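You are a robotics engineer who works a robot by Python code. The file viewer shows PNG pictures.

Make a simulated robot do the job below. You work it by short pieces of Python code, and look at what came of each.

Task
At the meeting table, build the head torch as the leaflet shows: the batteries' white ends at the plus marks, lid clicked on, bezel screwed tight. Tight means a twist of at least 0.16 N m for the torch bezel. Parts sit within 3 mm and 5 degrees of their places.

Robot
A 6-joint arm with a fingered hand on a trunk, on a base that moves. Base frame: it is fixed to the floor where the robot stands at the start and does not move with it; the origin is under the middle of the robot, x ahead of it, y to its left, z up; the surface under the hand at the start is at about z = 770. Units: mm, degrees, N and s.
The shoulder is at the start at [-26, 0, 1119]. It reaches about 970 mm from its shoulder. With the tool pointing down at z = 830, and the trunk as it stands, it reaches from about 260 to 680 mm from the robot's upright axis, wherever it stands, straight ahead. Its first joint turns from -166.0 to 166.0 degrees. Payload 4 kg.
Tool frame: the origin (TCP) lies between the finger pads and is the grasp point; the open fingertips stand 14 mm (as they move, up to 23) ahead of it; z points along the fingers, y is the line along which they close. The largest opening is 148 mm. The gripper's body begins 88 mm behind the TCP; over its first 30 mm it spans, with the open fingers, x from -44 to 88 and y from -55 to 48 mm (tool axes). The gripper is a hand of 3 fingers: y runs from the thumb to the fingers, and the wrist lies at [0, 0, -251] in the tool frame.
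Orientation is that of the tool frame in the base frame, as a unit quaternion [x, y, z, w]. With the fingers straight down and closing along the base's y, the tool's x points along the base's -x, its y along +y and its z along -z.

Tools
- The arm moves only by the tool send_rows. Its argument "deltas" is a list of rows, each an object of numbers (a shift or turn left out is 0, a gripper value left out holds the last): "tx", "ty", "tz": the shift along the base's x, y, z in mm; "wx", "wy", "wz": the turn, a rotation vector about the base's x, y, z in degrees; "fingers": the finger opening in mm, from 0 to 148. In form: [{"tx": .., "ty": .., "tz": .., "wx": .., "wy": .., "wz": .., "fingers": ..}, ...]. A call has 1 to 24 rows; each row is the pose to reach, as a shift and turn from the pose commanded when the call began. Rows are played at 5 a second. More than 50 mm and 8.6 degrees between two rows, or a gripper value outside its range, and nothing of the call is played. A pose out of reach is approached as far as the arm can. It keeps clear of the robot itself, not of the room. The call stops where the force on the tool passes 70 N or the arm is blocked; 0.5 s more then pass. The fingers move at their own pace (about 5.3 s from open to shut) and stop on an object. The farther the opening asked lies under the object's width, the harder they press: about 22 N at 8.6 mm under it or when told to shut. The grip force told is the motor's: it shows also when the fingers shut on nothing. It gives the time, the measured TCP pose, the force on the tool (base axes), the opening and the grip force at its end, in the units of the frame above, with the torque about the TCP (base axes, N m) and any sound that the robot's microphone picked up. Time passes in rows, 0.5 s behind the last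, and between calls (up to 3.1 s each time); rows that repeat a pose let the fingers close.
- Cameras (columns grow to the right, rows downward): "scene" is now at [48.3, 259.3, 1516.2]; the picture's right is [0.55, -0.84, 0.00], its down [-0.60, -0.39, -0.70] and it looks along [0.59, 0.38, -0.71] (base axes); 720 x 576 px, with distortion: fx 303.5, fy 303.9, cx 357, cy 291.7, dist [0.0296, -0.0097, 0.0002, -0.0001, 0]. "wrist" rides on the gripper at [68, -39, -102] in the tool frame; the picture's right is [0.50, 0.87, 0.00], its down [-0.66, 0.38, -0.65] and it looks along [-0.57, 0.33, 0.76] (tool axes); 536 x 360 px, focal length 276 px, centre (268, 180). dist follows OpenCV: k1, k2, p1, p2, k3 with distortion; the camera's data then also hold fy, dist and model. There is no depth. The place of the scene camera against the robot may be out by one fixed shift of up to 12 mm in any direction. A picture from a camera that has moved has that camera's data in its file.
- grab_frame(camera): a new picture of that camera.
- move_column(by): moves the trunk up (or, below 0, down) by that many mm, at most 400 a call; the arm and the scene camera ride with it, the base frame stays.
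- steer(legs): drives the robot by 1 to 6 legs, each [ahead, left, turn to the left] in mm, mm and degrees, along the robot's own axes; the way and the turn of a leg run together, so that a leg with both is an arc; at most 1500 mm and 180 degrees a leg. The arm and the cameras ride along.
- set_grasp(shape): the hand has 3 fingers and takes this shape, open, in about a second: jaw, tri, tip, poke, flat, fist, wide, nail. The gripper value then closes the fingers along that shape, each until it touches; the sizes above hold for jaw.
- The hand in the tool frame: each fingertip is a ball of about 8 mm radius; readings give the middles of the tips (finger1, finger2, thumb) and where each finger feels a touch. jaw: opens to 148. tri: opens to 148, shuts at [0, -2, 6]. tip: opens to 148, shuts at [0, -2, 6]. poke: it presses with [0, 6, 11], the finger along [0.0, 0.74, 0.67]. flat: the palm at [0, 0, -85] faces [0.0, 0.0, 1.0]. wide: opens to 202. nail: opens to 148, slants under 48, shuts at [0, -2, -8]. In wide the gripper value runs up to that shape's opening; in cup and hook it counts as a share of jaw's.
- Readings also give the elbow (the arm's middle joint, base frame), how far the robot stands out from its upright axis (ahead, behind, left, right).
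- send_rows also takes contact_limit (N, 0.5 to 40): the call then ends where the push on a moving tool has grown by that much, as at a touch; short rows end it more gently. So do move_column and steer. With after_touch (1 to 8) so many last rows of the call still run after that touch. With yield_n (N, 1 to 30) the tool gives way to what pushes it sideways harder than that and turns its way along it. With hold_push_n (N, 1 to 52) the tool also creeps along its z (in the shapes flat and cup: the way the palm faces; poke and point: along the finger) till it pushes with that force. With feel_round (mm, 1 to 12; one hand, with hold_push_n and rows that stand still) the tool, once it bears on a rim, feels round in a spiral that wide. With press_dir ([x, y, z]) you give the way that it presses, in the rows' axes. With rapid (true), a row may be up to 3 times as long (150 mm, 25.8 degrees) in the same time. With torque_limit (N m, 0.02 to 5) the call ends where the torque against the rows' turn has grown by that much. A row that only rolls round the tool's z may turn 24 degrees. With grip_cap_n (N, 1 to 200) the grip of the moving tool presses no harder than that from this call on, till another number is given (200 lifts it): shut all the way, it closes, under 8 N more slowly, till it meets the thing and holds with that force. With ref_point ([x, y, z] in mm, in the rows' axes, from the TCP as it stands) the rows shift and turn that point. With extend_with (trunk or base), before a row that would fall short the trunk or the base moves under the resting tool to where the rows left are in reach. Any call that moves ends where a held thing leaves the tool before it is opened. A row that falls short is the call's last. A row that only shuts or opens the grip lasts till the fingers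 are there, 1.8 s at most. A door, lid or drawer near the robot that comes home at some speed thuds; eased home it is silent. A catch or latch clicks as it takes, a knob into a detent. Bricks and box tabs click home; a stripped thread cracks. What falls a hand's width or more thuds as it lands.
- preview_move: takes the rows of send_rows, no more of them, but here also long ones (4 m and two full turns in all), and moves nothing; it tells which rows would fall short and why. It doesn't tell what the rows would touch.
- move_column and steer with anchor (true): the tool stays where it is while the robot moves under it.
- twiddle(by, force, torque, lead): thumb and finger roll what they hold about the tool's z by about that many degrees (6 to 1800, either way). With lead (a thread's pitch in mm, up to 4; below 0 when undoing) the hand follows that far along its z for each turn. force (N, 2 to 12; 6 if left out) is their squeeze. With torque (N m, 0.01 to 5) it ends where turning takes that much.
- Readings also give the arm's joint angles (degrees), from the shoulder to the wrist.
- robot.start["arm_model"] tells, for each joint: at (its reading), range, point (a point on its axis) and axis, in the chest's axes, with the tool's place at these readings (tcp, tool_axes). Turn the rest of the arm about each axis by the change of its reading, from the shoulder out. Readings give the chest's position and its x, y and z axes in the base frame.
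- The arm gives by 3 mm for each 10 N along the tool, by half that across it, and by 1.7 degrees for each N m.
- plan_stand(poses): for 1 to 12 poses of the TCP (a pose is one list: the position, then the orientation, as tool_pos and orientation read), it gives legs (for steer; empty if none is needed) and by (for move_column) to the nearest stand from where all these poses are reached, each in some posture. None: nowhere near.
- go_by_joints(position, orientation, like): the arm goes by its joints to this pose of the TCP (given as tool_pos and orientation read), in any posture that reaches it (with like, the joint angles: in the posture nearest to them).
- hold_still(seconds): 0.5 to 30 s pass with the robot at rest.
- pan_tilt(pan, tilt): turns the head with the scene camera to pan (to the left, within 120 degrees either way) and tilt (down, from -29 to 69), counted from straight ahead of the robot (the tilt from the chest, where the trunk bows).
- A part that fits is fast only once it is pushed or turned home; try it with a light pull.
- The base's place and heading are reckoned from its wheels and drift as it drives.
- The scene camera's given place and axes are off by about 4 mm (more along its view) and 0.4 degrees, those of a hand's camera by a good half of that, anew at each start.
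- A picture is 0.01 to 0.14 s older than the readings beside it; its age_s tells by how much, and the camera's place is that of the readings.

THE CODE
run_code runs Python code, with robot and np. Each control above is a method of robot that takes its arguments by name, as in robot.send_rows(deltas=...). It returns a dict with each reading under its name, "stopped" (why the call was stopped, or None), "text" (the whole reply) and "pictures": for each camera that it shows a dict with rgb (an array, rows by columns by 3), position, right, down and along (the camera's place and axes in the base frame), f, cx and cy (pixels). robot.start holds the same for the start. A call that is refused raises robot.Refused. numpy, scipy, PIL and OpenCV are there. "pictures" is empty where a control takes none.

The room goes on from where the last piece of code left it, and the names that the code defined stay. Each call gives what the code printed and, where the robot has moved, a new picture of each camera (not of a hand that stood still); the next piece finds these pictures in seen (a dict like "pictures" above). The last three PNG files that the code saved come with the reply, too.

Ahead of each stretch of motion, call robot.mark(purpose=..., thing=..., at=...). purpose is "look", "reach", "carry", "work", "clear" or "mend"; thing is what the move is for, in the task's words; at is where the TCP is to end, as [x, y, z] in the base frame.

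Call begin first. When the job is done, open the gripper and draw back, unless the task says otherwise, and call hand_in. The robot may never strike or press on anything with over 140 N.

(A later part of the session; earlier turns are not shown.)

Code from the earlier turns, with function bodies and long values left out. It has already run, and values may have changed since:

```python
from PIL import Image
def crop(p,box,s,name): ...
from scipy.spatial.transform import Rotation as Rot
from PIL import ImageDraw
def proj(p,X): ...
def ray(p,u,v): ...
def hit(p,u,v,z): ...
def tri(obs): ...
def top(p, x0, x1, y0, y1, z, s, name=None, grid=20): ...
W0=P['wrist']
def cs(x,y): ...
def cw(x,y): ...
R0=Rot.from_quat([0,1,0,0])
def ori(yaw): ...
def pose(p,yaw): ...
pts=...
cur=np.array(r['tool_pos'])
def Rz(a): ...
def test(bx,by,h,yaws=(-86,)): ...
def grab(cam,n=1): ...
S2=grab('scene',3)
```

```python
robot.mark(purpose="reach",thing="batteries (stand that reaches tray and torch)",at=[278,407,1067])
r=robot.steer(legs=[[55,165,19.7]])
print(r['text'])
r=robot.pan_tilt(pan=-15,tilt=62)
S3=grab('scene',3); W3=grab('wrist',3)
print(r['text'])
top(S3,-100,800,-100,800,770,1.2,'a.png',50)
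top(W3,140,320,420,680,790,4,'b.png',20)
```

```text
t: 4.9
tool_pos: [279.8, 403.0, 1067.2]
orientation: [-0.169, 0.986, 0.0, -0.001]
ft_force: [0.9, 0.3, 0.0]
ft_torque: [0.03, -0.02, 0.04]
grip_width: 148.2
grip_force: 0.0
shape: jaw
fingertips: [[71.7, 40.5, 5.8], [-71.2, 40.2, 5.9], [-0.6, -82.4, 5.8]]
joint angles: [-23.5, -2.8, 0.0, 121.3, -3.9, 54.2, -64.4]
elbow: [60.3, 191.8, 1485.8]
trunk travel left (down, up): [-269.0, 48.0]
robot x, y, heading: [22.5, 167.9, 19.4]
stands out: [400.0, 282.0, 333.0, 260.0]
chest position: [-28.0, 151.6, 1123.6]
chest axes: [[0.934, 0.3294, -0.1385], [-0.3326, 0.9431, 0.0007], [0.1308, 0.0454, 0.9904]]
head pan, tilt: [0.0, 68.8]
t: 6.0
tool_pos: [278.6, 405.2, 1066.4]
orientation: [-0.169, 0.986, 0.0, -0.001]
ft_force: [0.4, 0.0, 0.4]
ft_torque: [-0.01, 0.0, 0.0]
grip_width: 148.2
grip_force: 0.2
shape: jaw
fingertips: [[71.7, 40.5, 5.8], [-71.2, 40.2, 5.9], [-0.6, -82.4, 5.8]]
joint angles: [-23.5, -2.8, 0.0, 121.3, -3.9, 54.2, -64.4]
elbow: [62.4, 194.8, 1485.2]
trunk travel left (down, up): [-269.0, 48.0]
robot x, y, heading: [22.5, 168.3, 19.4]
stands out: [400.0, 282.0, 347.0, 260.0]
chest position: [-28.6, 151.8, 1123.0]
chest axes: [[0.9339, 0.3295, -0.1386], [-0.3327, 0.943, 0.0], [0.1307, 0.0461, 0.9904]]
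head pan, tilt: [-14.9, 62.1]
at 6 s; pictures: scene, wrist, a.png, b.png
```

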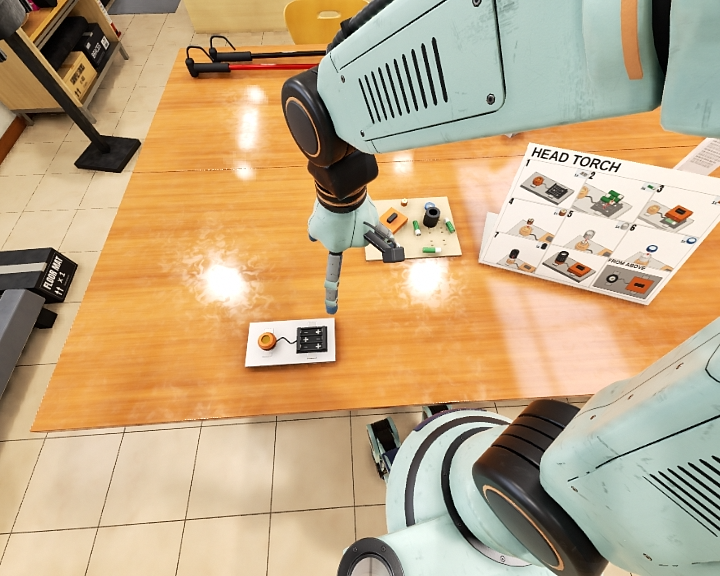

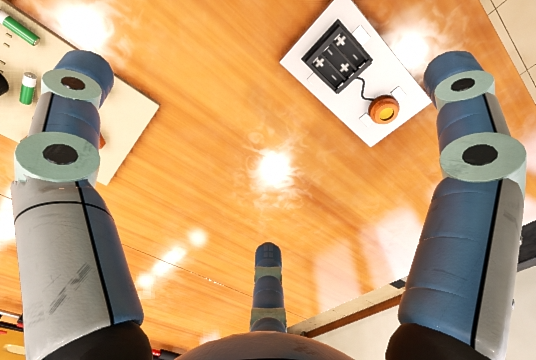

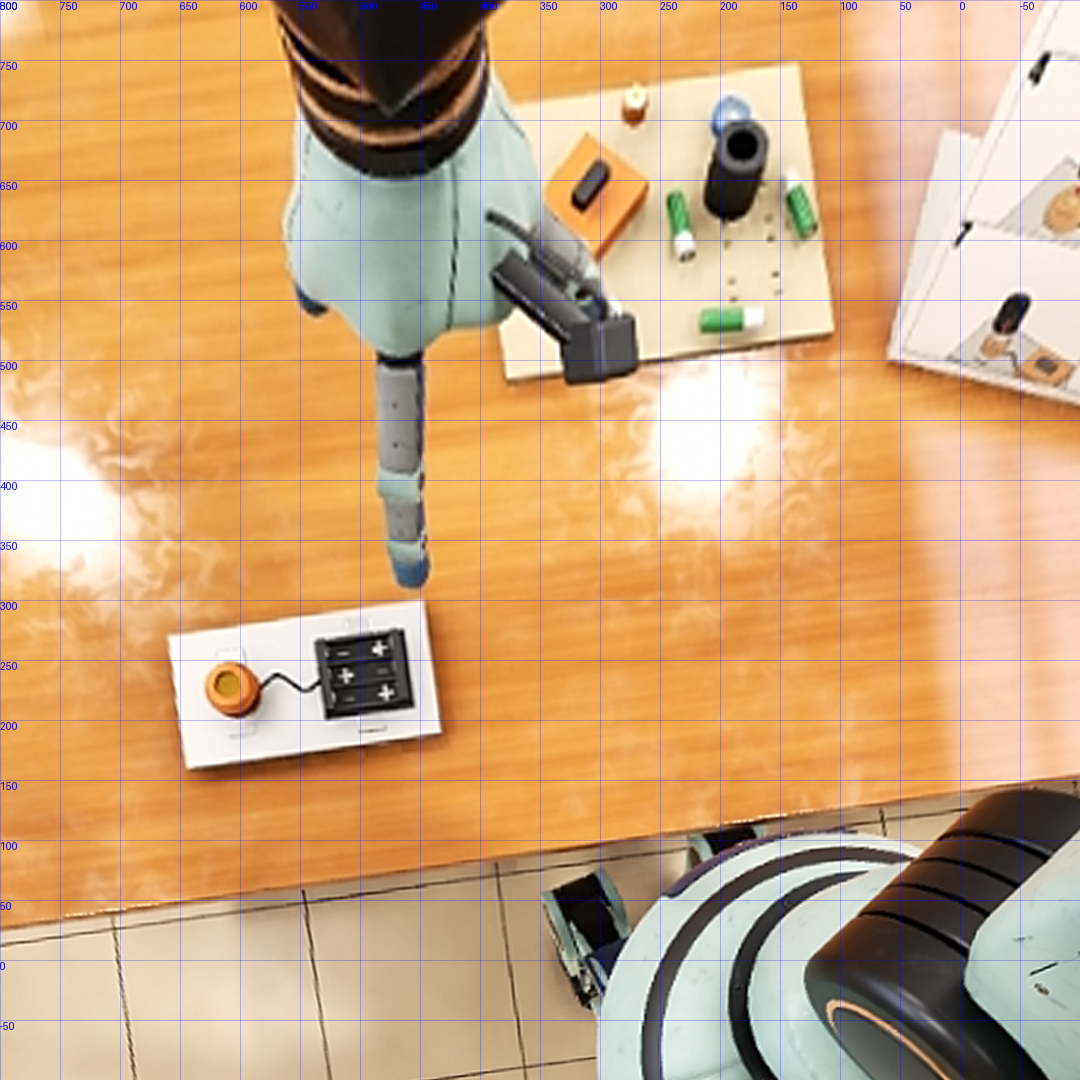

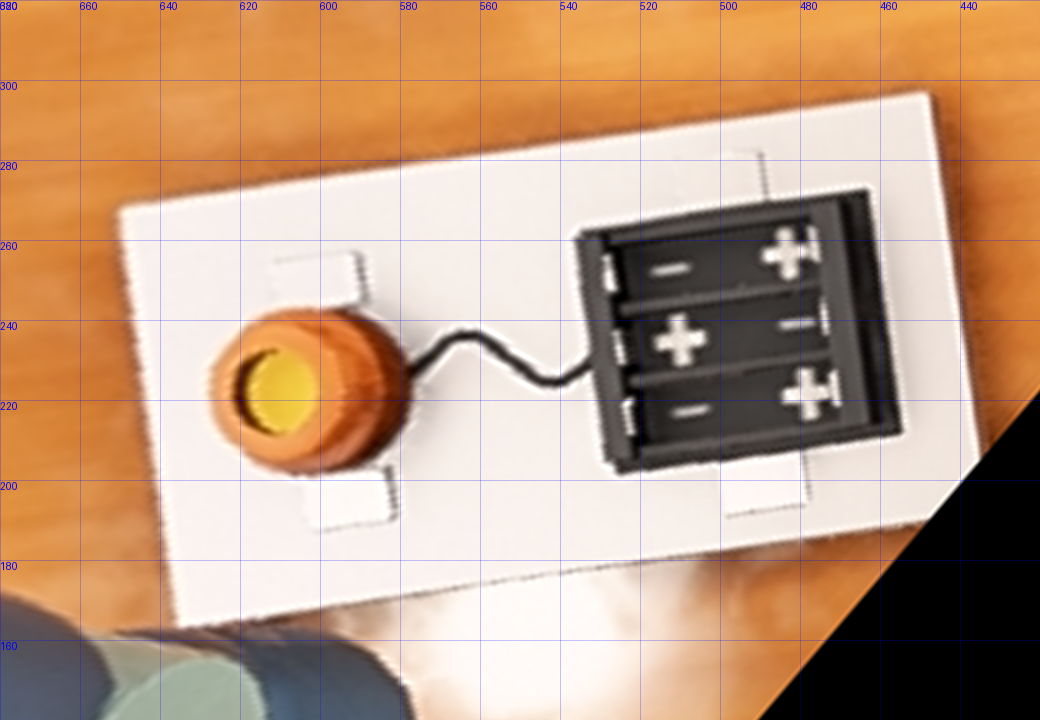

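```python
from scipy.interpolate import PchipInterpolator
ST={'r':r}
def brief(r):
    ST['r']=r
    R=Rot.from_quat(r['orientation']); e=(R*R0.inv()).as_euler('zyx',degrees=True)
    print('t',r['t'],'pos',r['tool_pos'],'yaw/tilt',np.round(e,1),'F',r['ft_force'],'T',r['ft_torque'],'w',r['grip_width'],'gf',r['grip_force'],'stop',r['stopped'])
    known=('t','tool_pos','orientation','ft_force','ft_torque','grip_width','grip_force','shape','elbow','trunk travel left (down, up)','robot x, y, heading','stands out','chest axes','head pan, tilt')
    for l in r['text'].split('\n'):
        if l.split(':')[0] not in known: print('   ',l)
    return r
def now():
    r=ST['r']; return np.array(r['tool_pos'],float),Rot.from_quat(r['orientation'])
def yaw_now():
    return (now()[1]*R0.inv()).as_euler('zyx',degrees=True)[0]
def mkrow(d,w=(0,0,0),f=None):
    row=dict(tx=float(d[0]),ty=float(d[1]),tz=float(d[2]),wx=float(w[0]),wy=float(w[1]),wz=float(w[2]))
    if f is not None: row['fingers']=float(f)
    return row
def path_rows(wps,R=None,f=None,step=42,rstep=8.0,rspan=(0,1),blend=30,nmin=2):
    p0,Rn=now()
    if R is not None and not isinstance(R,Rot): R=ori(R)
    w=np.zeros(3) if R is None else (R*Rn.inv()).as_rotvec(degrees=True)
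    W=[p0]+[np.array(a,float) for a in wps]
    pts=[W[0]]
    for i in range(1,len(W)-1):
        a=W[i-1]-W[i]; b=W[i+1]-W[i]
        a=a*min(.5,blend/np.linalg.norm(a)); b=b*min(.5,blend/np.linalg.norm(b))
        for t in np.linspace(0,1,12): pts.append(W[i]+a*(1-t)**2+b*t**2)
    pts.append(W[-1]); pts=np.array(pts)
    s=np.r_[0,np.cumsum(np.linalg.norm(np.diff(pts,axis=0),axis=1)+1e-9)]
    for acc in (.3,.2,.1):
      for n in range(nmin,25):
        t=(np.arange(n)+.5)/n; v=np.minimum(1,np.minimum(t,1-t)/acc); u=np.cumsum(v)/v.sum()
        Q=np.stack([np.interp(u*s[-1],s,pts[:,k]) for k in range(3)],1)
        ur=np.clip((u-rspan[0])/(rspan[1]-rspan[0]),0,1)
        if np.max(np.linalg.norm(np.diff(np.vstack([p0,Q]),axis=0),axis=1))<=step and np.max(np.diff(np.r_[0,ur]))*np.linalg.norm(w)<=rstep:
            return [mkrow(q-p0,w*a,f) for q,a in zip(Q,ur)]
    raise Exception('too long')
def go(wps,R=None,f=None,step=42,rstep=8.0,rspan=(0,1),blend=30,nmin=2,**kw):
    rows=path_rows(wps,R,f,step,rstep,rspan,blend,nmin)
    return brief(robot.send_rows(deltas=rows,**kw))
robot.mark(purpose="reach",thing="first battery",at=[523,198,790])
r=go([(500,220,920),(523,198,850)],R=-87,f=42,step=48,blend=100)
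g=robot.grab_frame(camera='wrist'); print(g.keys(), g['text'])
W4=grab('wrist',2); S4=grab('scene',2)
top(W4,470,760,100,400,783,3.5,'a.png',20)
```

```text
t 10.2 pos [524.0, 198.0, 849.0] yaw/tilt [-87.2   0.1  -0.1] F [-0.3, -0.3, 0.1] T [0.01, -0.02, -0.04] w 42.4 gf 0.0 stop None
    fingertips: [[25.5, 13.4, 5.9], [-25.5, 14.2, 6.5], [-0.1, -29.5, 5.8]]
    joint angles: [15.5, 37.2, 0.0, 99.1, 3.4, 36.2, -1.6]
    joints allow a turn about the tool's z of: [170.0, -170.0]
    chest position: [-28.6, 151.8, 1123.0]
dict_keys(['stopped', 'text', 'taken', 'pictures']) taken
at 10 s; pictures: scene, wrist, a.png
```

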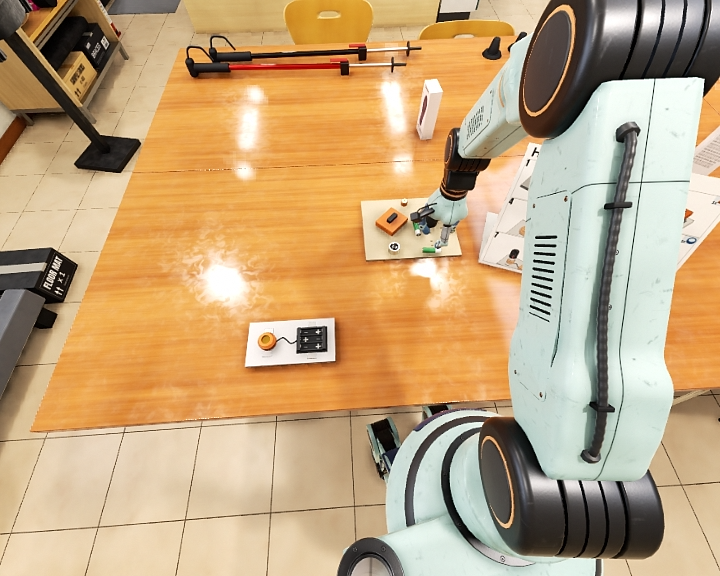

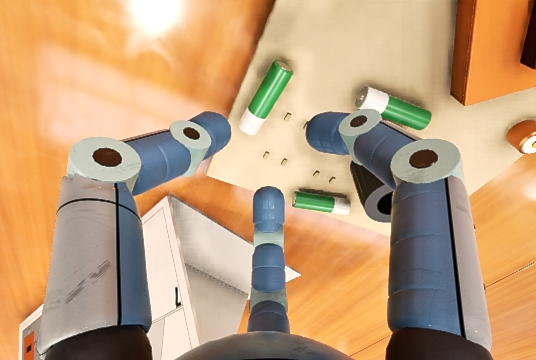

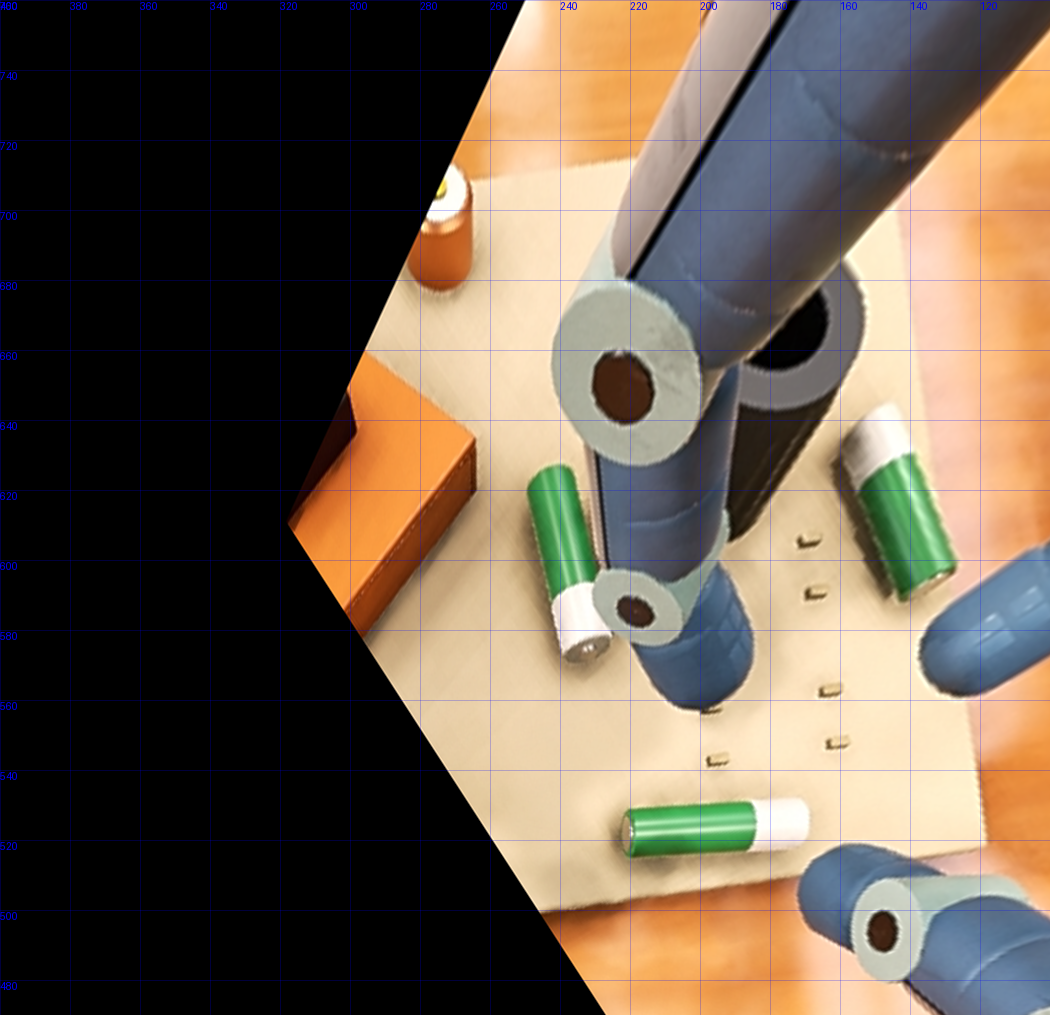

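```python
def tag(p,r=None):
    r=r or ST['r']; p['tp']=np.array(r['tool_pos'],float); p['tR']=Rot.from_quat(r['orientation']); p['tips']=np.array(r['fingertips']); return p
tag(W4); tag(W0,robot.start)
W3['tp']=np.array([278.6,405.2,1066.4]); W3['tR']=Rot.from_quat([-0.169,0.986,0,-0.001]); W3['tips']=W0['tips']
for p in (W0,W3,W4):
    Ri=p['tR'].inv(); print(Ri.apply(p['position']-p['tp']).round(2),Ri.apply(p['right']).round(4),Ri.apply(p['down']).round(4),Ri.apply(p['along']).round(4))
def show(p,box,s,name,lines=(),grid=0):
    im=Image.fromarray(p['rgb']).crop(box); im=im.resize((int(im.width*s),int(im.height*s)),Image.BICUBIC)
    d=ImageDraw.Draw(im,'RGBA')
    if grid:
        for u in range(-(-box[0]//grid)*grid,box[2],grid):
            d.line([((u-box[0])*s,0),((u-box[0])*s,im.height)],fill=(0,255,255,50)); d.text(((u-box[0])*s+1,0),str(u),fill=(0,0,255,255))
        for v in range(-(-box[1]//grid)*grid,box[3],grid):
            d.line([(0,(v-box[1])*s),(im.width,(v-box[1])*s)],fill=(0,255,255,50)); d.text((0,(v-box[1])*s+1),str(v),fill=(0,0,255,255))
    for L in lines:
        uv=(proj(p,np.array(L,float))-np.array(box[:2]))*s
        d.line([tuple(a) for a in uv],fill=(255,0,0,200),width=1)
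    if name: im.save(name)
    return im
def circ(c,rad,n=(0,0,1),N=49):
    n=np.array(n,float); n/=np.linalg.norm(n); a=np.cross(n,[1,0.1,0.01]); a/=np.linalg.norm(a); b=np.cross(n,a)
    t=np.linspace(0,2*np.pi,N)[:,None]; return np.array(c)+rad*(np.cos(t)*a+np.sin(t)*b)
def tipc(p): 
    return [circ(c,8,c-p['position']) for c in p['tp']+p['tR'].apply(p['tips'])]
show(W4,(160,40,380,240),5,'a.png',tipc(W4),10)
show(W3,(20,30,520,290),2.5,'b.png',tipc(W3),0)
# knuckles of thumb (side face x=+8)
Ri=W4['tR'].inv(); c=Ri.apply(W4['position']-W4['tp'])
for uv,x in (((191,133),8),((108,157),10)):
    d=Ri.apply(ray(W4,*uv)); print(c+d*(x-c[0])/d[0])
```

```text
[ 68.8  -38.3  -99.98] [0.4993 0.8664 0.0015] [-0.656   0.3792 -0.6526] [-0.566   0.3249  0.7578]
[  66.44  -39.78 -100.88] [5.002e-01 8.659e-01 7.000e-04] [-0.653   0.3778 -0.6564] [-0.5686  0.3279  0.7545]
[  66.99  -37.47 -101.84] [5.014e-01 8.653e-01 1.000e-04] [-0.6537  0.3789 -0.655 ] [-0.5668  0.3283  0.7556]
[  8.         -35.23200406 -15.91773003]
[ 10.         -51.98899171 -44.32579072]
at 10 s; pictures: a.png, b.png
```

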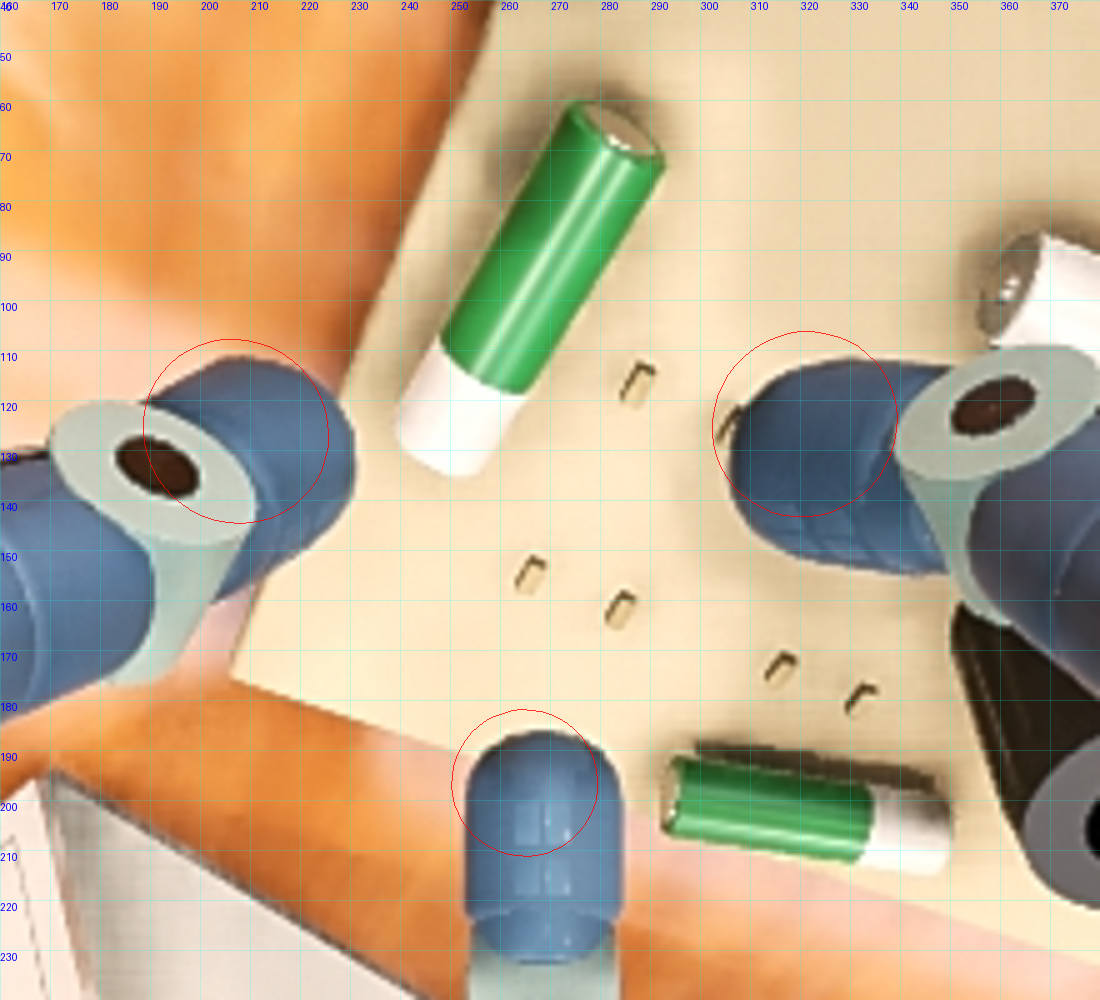

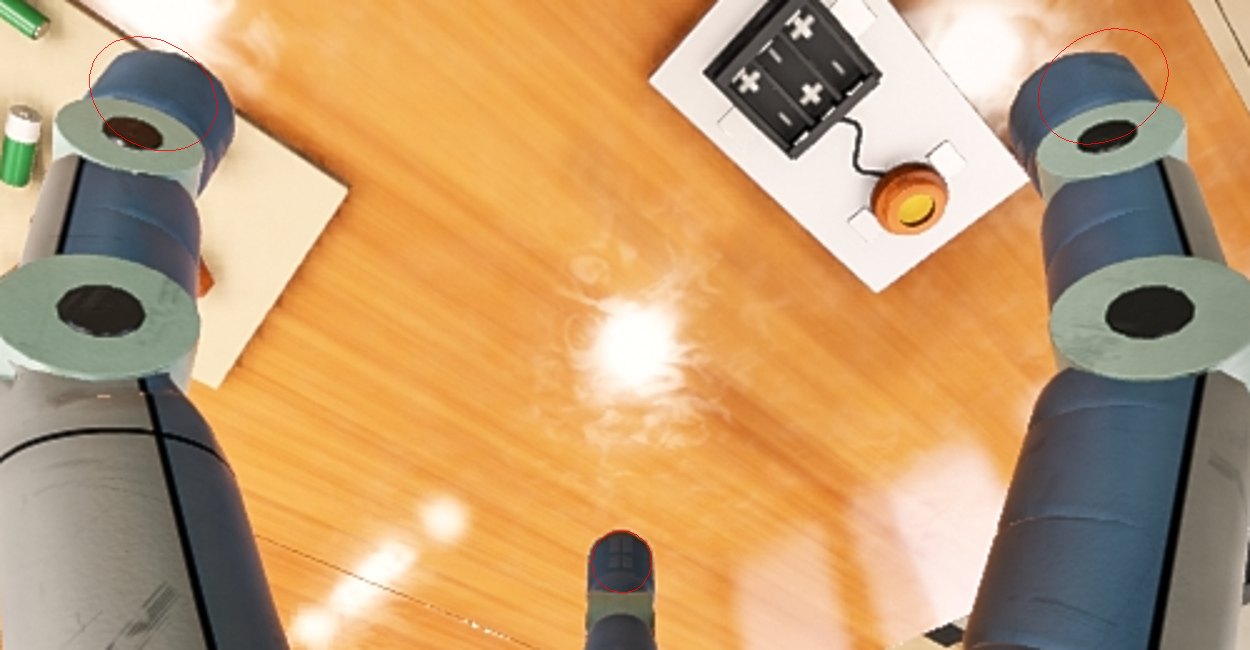

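```python
from scipy.optimize import least_squares
from scipy.ndimage import map_coordinates
C0=np.array([67.9,-39.2,-101.7]); 
al=np.array([-0.5668,0.3273,0.756]); al/=np.linalg.norm(al); ri=np.array([.5,.8660,0]); ri-=al*(ri@al); ri/=np.linalg.norm(ri); A0=np.array([ri,np.cross(al,ri),al])
def camtool(x):
    A=Rot.from_rotvec(x[3:6],degrees=True).apply(A0)
    return dict(position=C0+x[:3],right=A[0],down=A[1],along=A[2],f=276.2,cx=268.,cy=180.)
def samp(p,uv):
    uv=np.asarray(uv); return np.stack([map_coordinates(p['rgb'][...,k].astype(float),[uv[...,1]-.5,uv[...,0]-.5],order=1) for k in range(3)],-1)
def nomtips(w): 
    rr=w/2+8.2; return np.array([[.866*rr,.5*rr,5.9],[-.866*rr,.5*rr,5.9],[0,-rr,5.9]])
def edgepts(p,c,angs,r0,r1):
    out=[]
    for a in np.radians(angs):
        rs=np.arange(r0,r1,.1); uv=np.array(c)+rs[:,None]*np.array([np.cos(a),-np.sin(a)])
        col=samp(p,uv)[:,0]; gr=col[10:]-col[:-10]; i=np.argmax(gr); 
        lo=col[max(0,i-8)]; hi=col[min(len(col)-1,i+18)]; j=max(0,i-8)+np.argmax(col[max(0,i-8):]>(lo+hi)/2)
        out.append(uv[j])
    return np.array(out)
E=[]
t4=nomtips(42.4); t3=nomtips(148.2)
E.append((t4[2],edgepts(W4,(211,131),np.arange(-40,91,10),12,26)))
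E.append((t4[0],edgepts(W4,(325,131),[90,100,110,120,130,140,190,200,210,220],12,26)))
E.append((t4[1],edgepts(W4,(268,201),np.arange(0,181,15),9,20)))
E.append((t3[2],edgepts(W3,(88,73),np.arange(-10,21,10),15,35)))
E.append((t3[2],edgepts(W0,(88,73),np.arange(0,81,10),15,35)))
E.append((t3[0],edgepts(W0,(448,73),np.arange(100,191,10),15,35)))
E.append((t3[1],edgepts(W3,(268,254),np.arange(0,181,15),7,18)))
def res(x):
    c=camtool(x); o=[]
    for t,e in E:
        for u,v in e: o.append(np.linalg.norm(np.cross(t-c['position'],ray(c,u,v)))-x[6])
    return np.r_[np.array(o)/.5,x[:3]/2.5,x[3:6]/.25,(x[6]-8.2)/.5]
f=least_squares(res,np.r_[np.zeros(6),8.2]); print(f.x.round(2)); print((f.fun[:-7]*.5).round(1))
XC=f.x[:6]; print(camtool(XC))
print(np.sqrt(np.diag(np.linalg.inv(f.jac.T@f.jac))).round(2))
```

```text
[ 1.88 -1.25 -2.12  0.11  0.02 -0.03  8.66]
[-0.2 -0.3 -0.1 -0.4 -0.4 -0.2 -0.1 -0.1 -0.   0.   0.2  0.2  0.3  0.4
  0.3  0.  -0.   0.  -0.  -0.1 -0.2 -0.1  0.   0.   0.5  0.3  0.2  0.1
 -0.1 -0.5 -0.4 -0.6 -0.3  0.  -0.   0.1 -0.   0.2  0.1  0.   0.1  0.1
  0.   0.   0.  -0.   0.  -0.  -0.2 -0.2 -0.3 -0.2 -0.  -0.1 -0.   0.1
  0.1  0.1  0.3  0.2  0.1  0.3  0.2 -0.1 -0.1  0.1  0.1 -0.  -0.1  0.
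  0.2  0.2  0.3]
{'position': array([  69.77791055,  -40.44823872, -103.81813421]), 'right': array([0.50045575, 0.86576091, 0.00144575]), 'down': array([-0.6548288 ,  0.37961713, -0.65352129]), 'along': array([-0.56634201,  0.32611177,  0.75690676]), 'f': 276.2, 'cx': 268.0, 'cy': 180.0}
[0.38 0.48 0.41 0.18 0.15 0.1  0.11]
at 10 s; pictures: none, as the robot has not moved
```

```python
def campose(p):
    A=np.array([p['right'],p['down'],p['along']]); R=Rot.align_vectors(A,A0)[0]
    return p['position']-R.apply(C0),R
for p in (W0,W3,W4):
    t,R=campose(p); print(t.round(2),(R*R0.inv()).as_euler('zyx',degrees=True).round(2),p['tp'],(p['tR']*R0.inv()).as_euler('zyx',degrees=True).round(2))
AM=robot.start['arm_model']
def fk(r):
    q=np.array(r['joint angles'])-np.array(AM['at']); t=np.array(AM['tcp']); R=Rot.from_matrix(np.array(AM['tool_axes']).T)
    for i in range(6,-1,-1):
        a=np.array(AM['axis'][i]); 
        if np.linalg.norm(a)<.5: continue
        Q=Rot.from_rotvec(a*q[i],degrees=True); c=np.array(AM['point'][i]); t=c+Q.apply(t-c); R=Q*R
    Cx=Rot.from_matrix(np.array(r['chest axes']).T)
    return np.array(r['chest position'])+Cx.apply(t),Cx*R
for rr in (robot.start,ST['r']):
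    t,R=fk(rr); print(t.round(2),(R*R0.inv()).as_euler('zyx',degrees=True).round(2))
def fix(p,t=None,R=None):
    t1,R1=campose(p); t=t1 if t is None else t; R=R1 if R is None else R
    c=camtool(XC); q=dict(p); q['position']=t+R.apply(c['position'])
    for k in ('right','down','along'): q[k]=R.apply(c[k])
    q['ct']=t; q['cR']=R
    return q
w0,w3,w4=fix(W0),fix(W3),fix(W4)
show(w3,(0,0,180,200),6,'a.png',(),10)
show(w4,(340,0,536,200),6,'b.png',(),10)
show(S4,(355,190,470,270),10,'c.png',(),10)
```

```text
[ 317.39  136.18 1065.38] [-0.05  0.08 -0.04] [ 318.4  135.6 1067.3] [0.   0.   0.11]
[ 280.37  405.29 1065.77] [ 1.946e+01 -1.000e-02  6.000e-02] [ 278.6  405.2 1066.4] [19.45  0.11 -0.02]
[525.9  197.18 849.19] [-8.707e+01  7.000e-02 -1.200e-01] [524. 198. 849.] [-8.716e+01  8.000e-02 -8.000e-02]
[ 318.3   136.87 1066.49] [-0.02 -0.05  0.02]
[522.69 197.71 849.42] [-87.07   0.12  -0.12]
at 10 s; pictures: a.png, b.png, c.png
```

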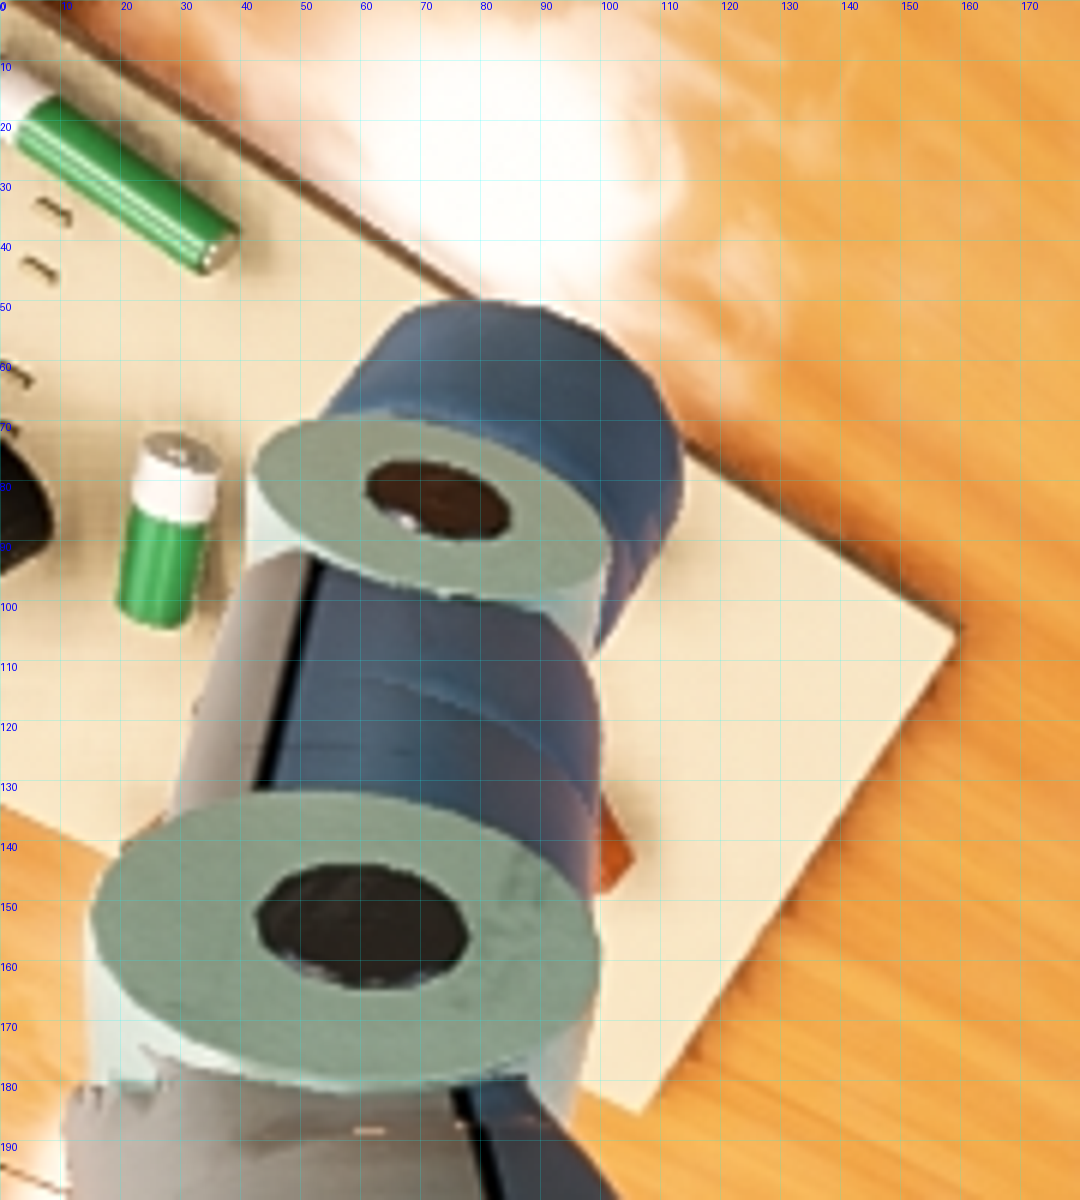

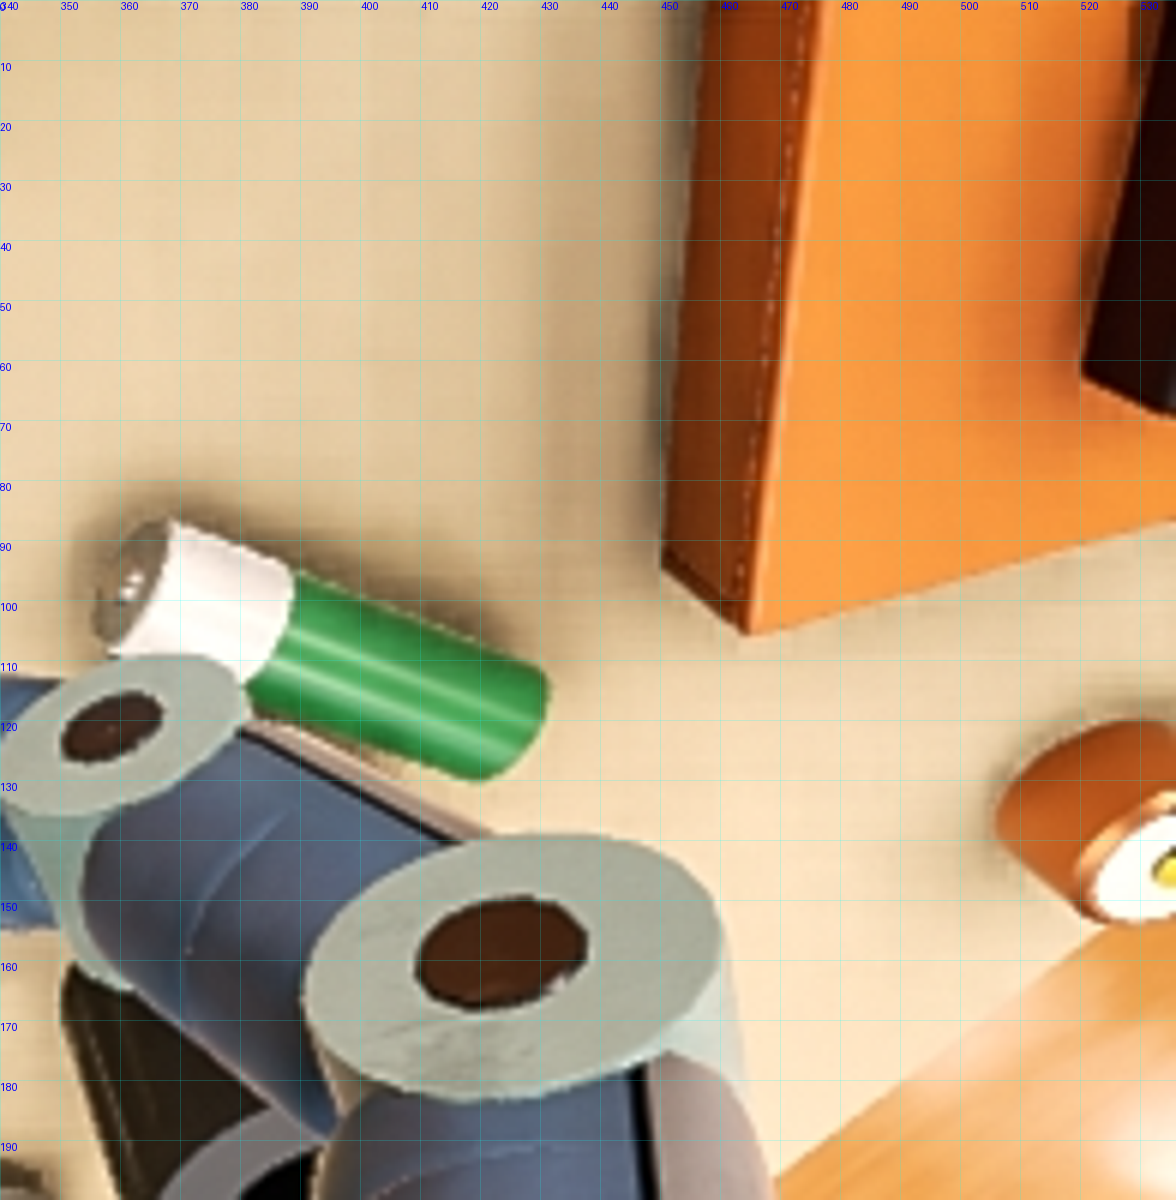

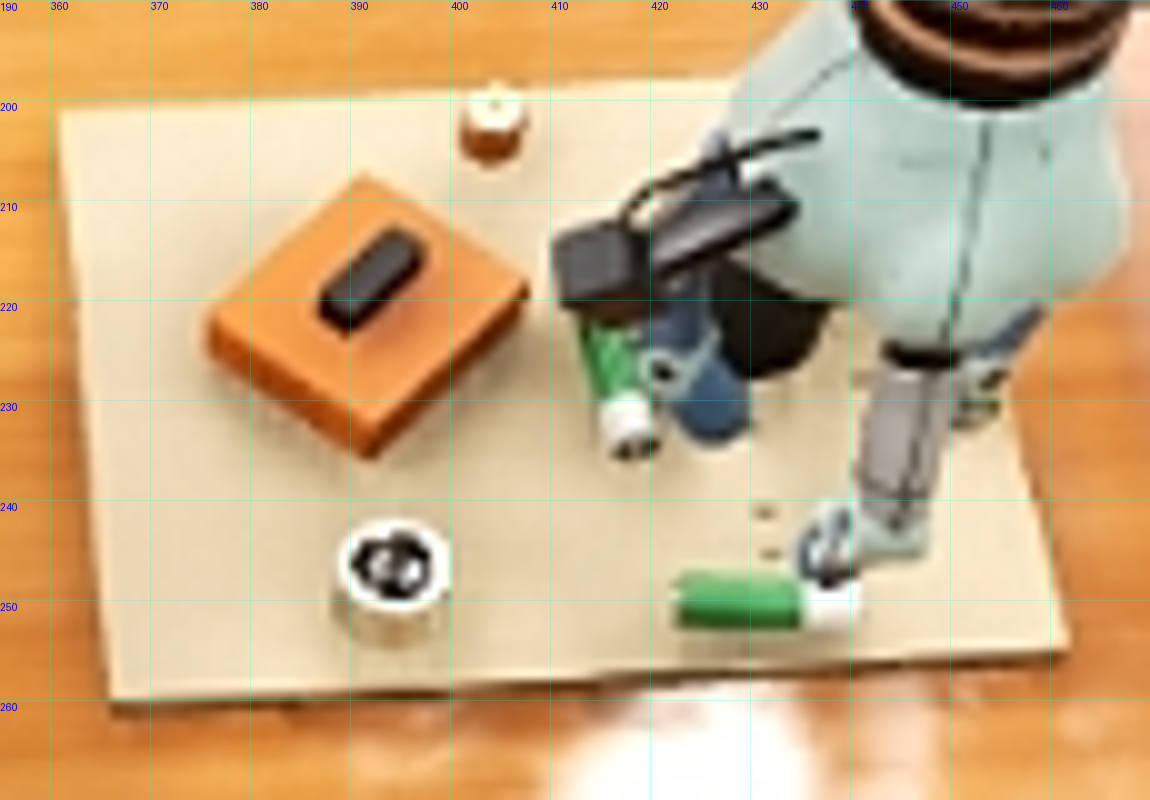

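```python
def fix2(p):
    t1,R1=campose(p); return fix(p,(t1+p['tp'])/2,Rot.concatenate([R1,p['tR']]).mean([3,1]))
w0,w3,w4=fix2(W0),fix2(W3),fix2(W4)
print('b1 minus',tri([(w4,284,66),(w3,36.7,42)]))
print('b2 plus',tri([(w4,361.7,98.3),(w3,30,75.3)]))
print('peg',tri([(w4,287.4,117),(w3,9,35.5)]))
print('peg+scene',tri([(w4,287.4,117),(S4,432.1,245.3)]))
print('corner',tri([(w4,206,175.5),(S4,462,254.8)]),tri([(w4,206,175.5),(w0,*cw(187,72))]))
def cylfit(obs,x0,rad=7.1,L=50,z=None):
    # obs: (p, side pts, minus-cap centre or None)
    def res(x):
        c=x[:3].copy(); a=np.array([np.cos(np.radians(x[3])),np.sin(np.radians(x[3])),0]); o=[]
        for p,side,cap in obs:
            for u,v in side:
                n=np.cross(ray(p,u,v),a); n/=np.linalg.norm(n); o.append(abs((c-p['position'])@n)-x[4])
            for s,uv in cap: o+=list((proj(p,c+a*s)-uv)*.6)
        o.append((x[4]-rad)*(.1 if z is not None else 10))
        if z is not None: o.append((x[2]-z)*10)
        return o
    f=least_squares(res,np.r_[x0,rad]); return f.x.round(2),np.round(f.fun,1)
side=[(273.4,62),(248.6,108),(239.4,125),(293.2,73.4),(265.4,117.6),(256,133.2)]
def batt(c,az,rad=7.1,L=50):
    a=np.array([np.cos(np.radians(az)),np.sin(np.radians(az)),0]); c=np.array(c[:3],float)
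    return [circ(c-a*L/2,rad,a),circ(c+a*L/2,rad,a),[c-a*L/2,c+a*L/2]]
for z in (778,781,784):
    x,e=cylfit([(w4,side,[(-25,(284,66))])],[523,198,783,-87],z=z); print(x,e)
x,e=cylfit([(w4,side,[(-25,(284,66))])],[523,198,783,-87],z=781)
show(w4,(220,40,320,150),9,'a.png',batt(x,x[3],x[4]),10)
```

```text
b1 minus (array([519.73363688, 223.17188746, 781.9419614 ]), [0.6, 0.6])
b2 plus (array([576.40108641, 233.19111912, 777.58513853]), [0.7, 0.7])
peg (array([542.74518919, 194.92490222, 777.01192064]), [0.8, 0.8])
peg+scene (array([543.44212156, 192.54414186, 778.14040624]), [1.9, 1.9])
corner (array([519.79758706, 107.41162899, 772.67691369]), [2.1, 2.1]) (array([516.37030384, 113.98179346, 776.23102769]), [1.5, 1.5])
[522.4  196.63 778.   -86.11   6.73] [ 0.2 -0.1 -0.2  0.3 -0.2 -0.1  0.1  0.1 -0.   0. ]
[521.72 197.38 781.   -86.1    6.61] [ 0.2 -0.1 -0.2  0.3 -0.2 -0.1  0.1  0.1 -0.   0. ]
[521.04 198.13 784.   -86.1    6.5 ] [ 0.2 -0.1 -0.2  0.3 -0.2 -0.1  0.1  0.1 -0.1  0. ]
at 10 s; pictures: a.png
```

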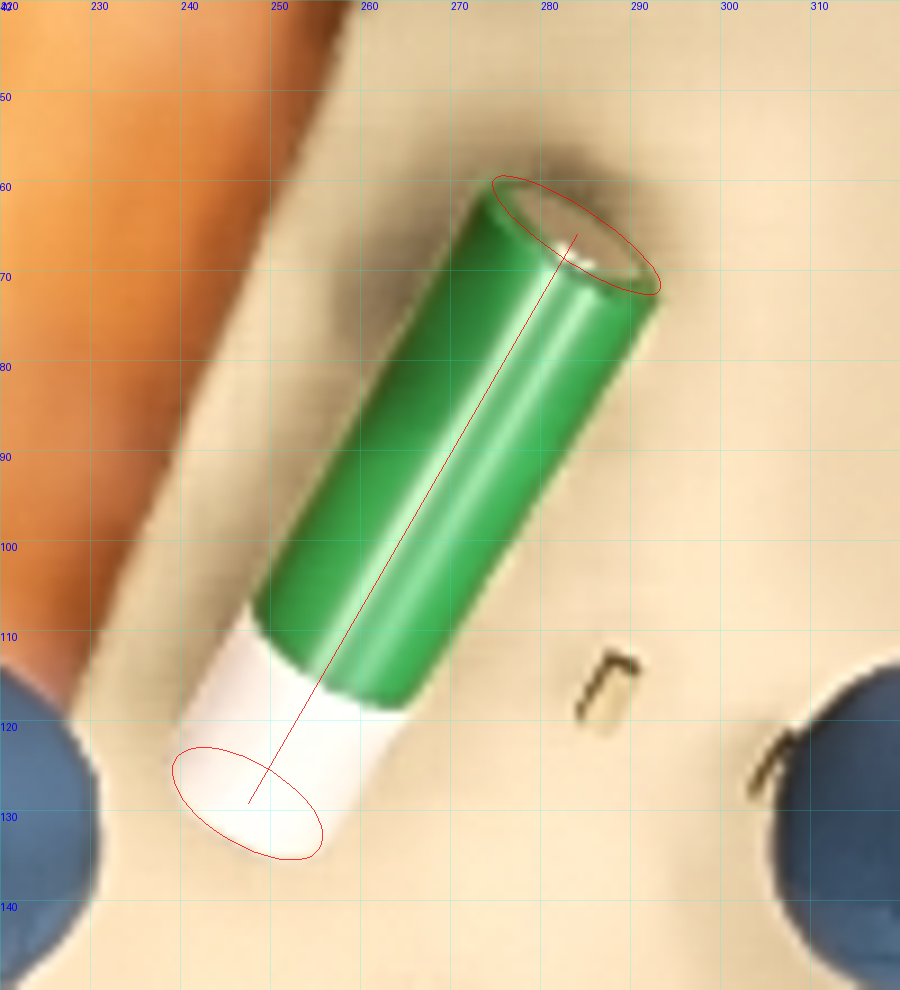

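```python
def wpic(n=2):
    return fix2(tag(grab('wrist',n)))
def est():
    # best estimate of the pose: mean of reading and camera data
    p=wpic(1); return p['ct'],p['cR']
def now():
    if 'est' not in ST['r']: ST['r']['est']=est()
    t,R=ST['r']['est']; return t.copy(),R
b1=np.array([521.7,197.4,781]); y1=-86.1
g1=b1+ori(y1).apply([0,5,0])
r=go([(g1[0],g1[1],796)],R=y1,f=38,step=20)
w5=wpic()
show(w5,(160,60,380,240),5,'a.png',batt(b1,y1,6.7)+tipc(w5),10)
```

```text
t 11.4 pos [525.4, 197.7, 797.7] yaw/tilt [-86.1   0.2  -0.3] F [-0.4, 0.2, -0.8] T [0.02, -0.02, 0.01] w 37.2 gf 0.1 stop None
    fingertips: [[22.5, 13.4, 5.6], [-22.7, 12.7, 6.6], [0.5, -27.0, 5.8]]
    joint angles: [15.3, 43.6, 0.0, 97.4, 3.7, 31.5, -2.8]
    joints allow a turn about the tool's z of: [170.0, -170.0]
    chest position: [-28.6, 151.8, 1123.0]
at 11 s; pictures: scene, wrist, a.png
```

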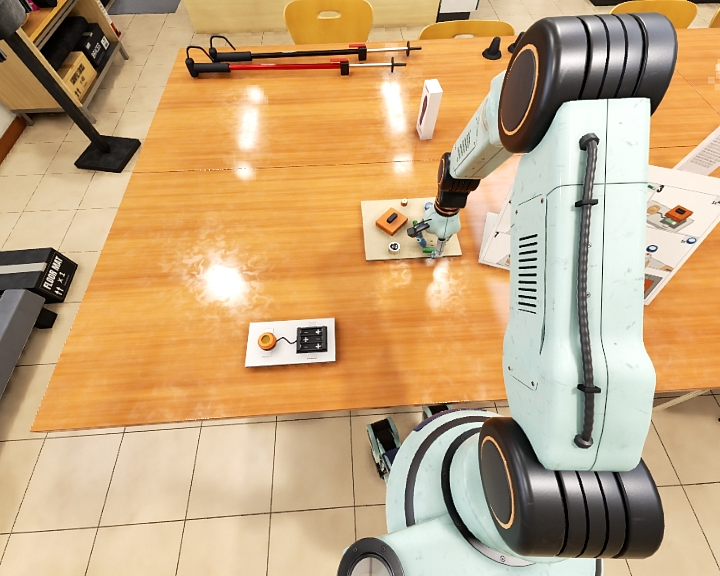

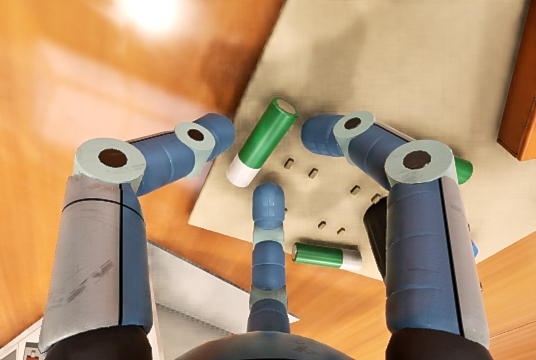

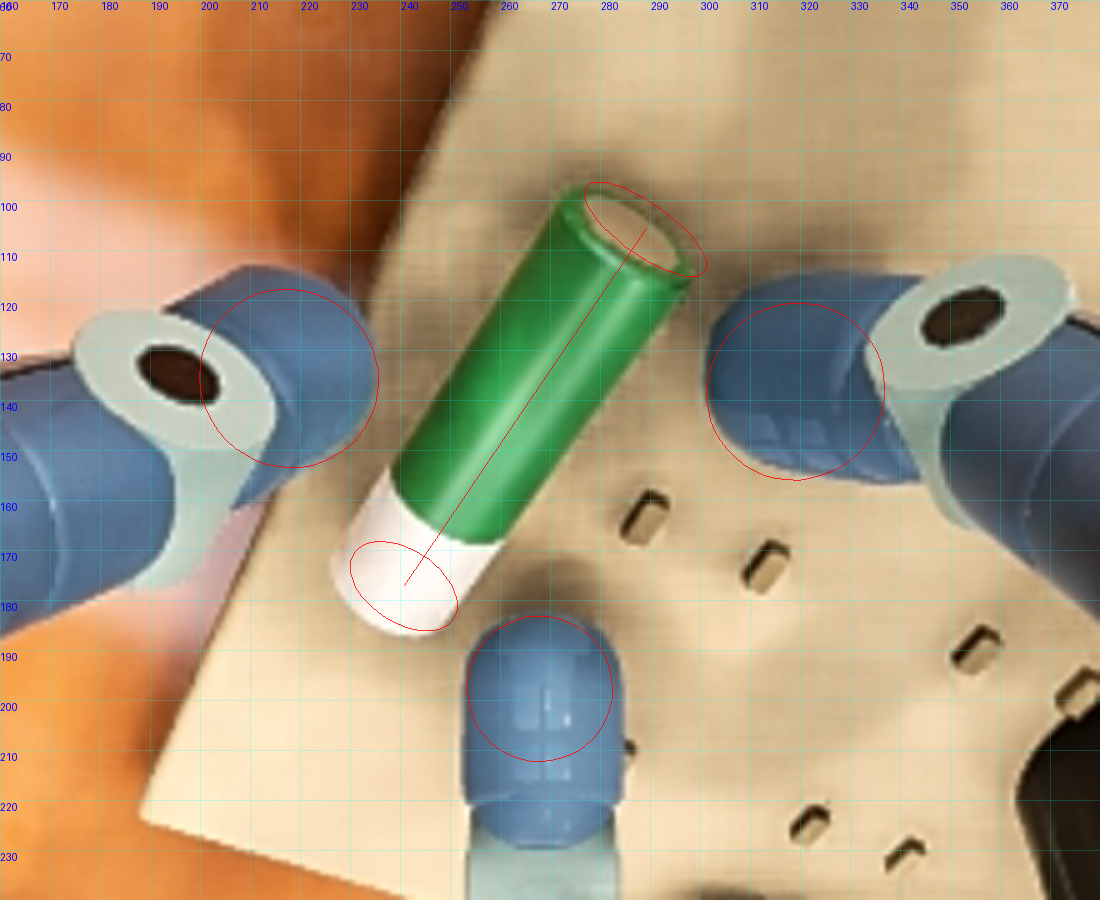

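```python
side5=[(271.5,100),(237.8,154),(226.6,170),(297.8,116.5),(260.5,167.5),(249.5,183.5)]
print(w5['ct'],campose(w5)[0])
print(cylfit([(w4,side,[(-25,(284,66))]),(w5,side5,[(-25,(286.2,106.6))])],[523,198,783,-87],rad=7))
print(tri([(w4,206,175.5),(w5,187.5,223.5)]))
def down(dist,step=1.2,lim=3,back=None,first=0,dxy=(0,0),**kw):
    rows=[]; z=0
    while z<first-1e-6:
        z=min(first,z+4); rows.append(mkrow((dxy[0],dxy[1],-z)))
    while z<dist-1e-6:
        z=min(dist,z+step); rows.append(mkrow((dxy[0],dxy[1],-z)))
    if back is not None:
        rows.append(mkrow((dxy[0],dxy[1],-z+back))); kw['after_touch']=1
    return brief(robot.send_rows(deltas=rows,contact_limit=lim,**kw))
r=down(13,step=1.0,first=3,lim=2.5,dxy=(-0.7,0))
print(now()[0])
```

```text
[525.18203923 197.740758   796.13900505] [523.64410435 199.58431296 798.1517298 ]
(array([522.53, 195.06, 775.9 , -86.34,   7.02]), array([-0.3, -0.7, -0.9,  0.4,  0.1,  0.2, -0.7,  0.8,  0.8,  0.7,  1.2,
        0.1, -0. ,  0.2,  0.7, -0.5,  0.2]))
(array([516.44289778, 113.80897333, 777.63931773]), [0.9, 0.9])
t 12.7 pos [524.4, 198.7, 793.7] yaw/tilt [-86.1   0.2  -0.3] F [0.3, -0.7, 0.4] T [-0.02, -0.03, 0.0] w 38.4 gf 0.0 stop stopped in row 4: the force on the tool changed by as much as was asked; the commanded pose now lies on the row's line, as far along as the tool got
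    fingertips: [[23.2, 13.8, 6.5], [-24.1, 13.7, 5.9], [0.5, -27.0, 5.8]]
    joint angles: [15.2, 43.8, 0.0, 97.6, 3.8, 31.1, -2.9]
    joints allow a turn about the tool's z of: [170.0, -170.0]
    chest position: [-28.6, 151.8, 1122.9]
    stopped in row 4: the force on the tool changed by as much as was asked; the commanded pose now lies on the row's line, as far along as the tool got
[524.23931054 198.63322278 793.32559925]
at 13 s; pictures: scene, wrist
```

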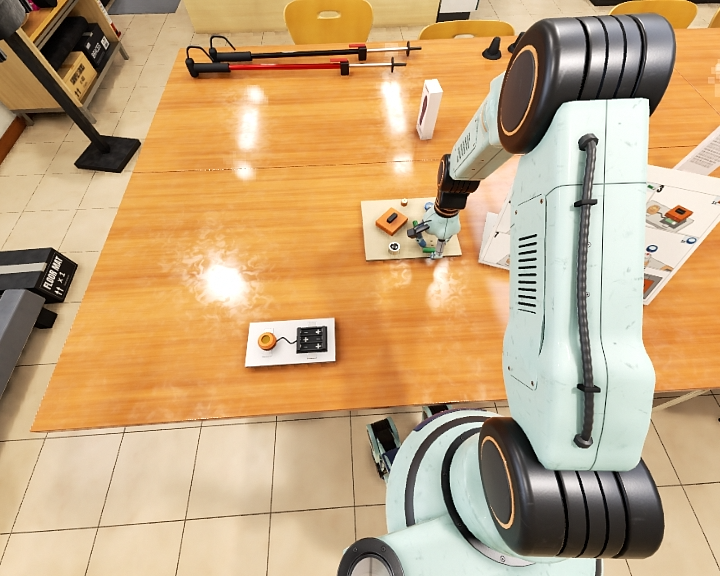

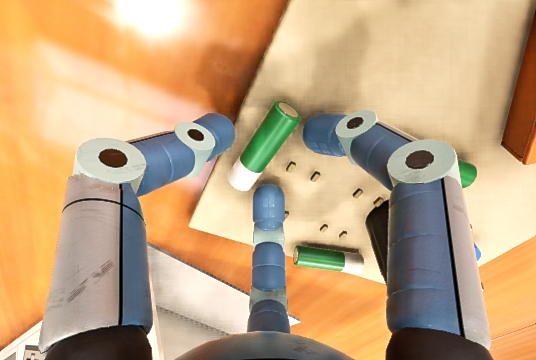

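```python
r=brief(robot.send_rows(deltas=[mkrow((0,0,0))]*5,hold_push_n=3))
print(now()[0])
w6=wpic()
show(w6,(160,60,380,240),5,'a.png',(),10)
```

```text
t 14.0 pos [524.3, 198.5, 793.7] yaw/tilt [-86.2  -0.2   0. ] F [0.3, 0.1, 3.5] T [0.06, -0.06, 0.03] w 37.6 gf 0.1 stop None
    mean force: [0.36, -0.11, 2.72]
    fingertips: [[23.2, 13.8, 6.5], [-23.6, 13.5, 5.9], [0.5, -27.0, 5.8]]
    touch: [[22.9, 11.0, 14.6], -, -]
    joint angles: [15.4, 43.7, 0.0, 97.9, 4.2, 30.6, -3.3]
    joints allow a turn about the tool's z of: [170.0, -170.0]
    chest position: [-28.7, 151.8, 1123.0]
[524.6528556  198.2018446  793.31967376]
at 14 s; pictures: scene, wrist, a.png
```

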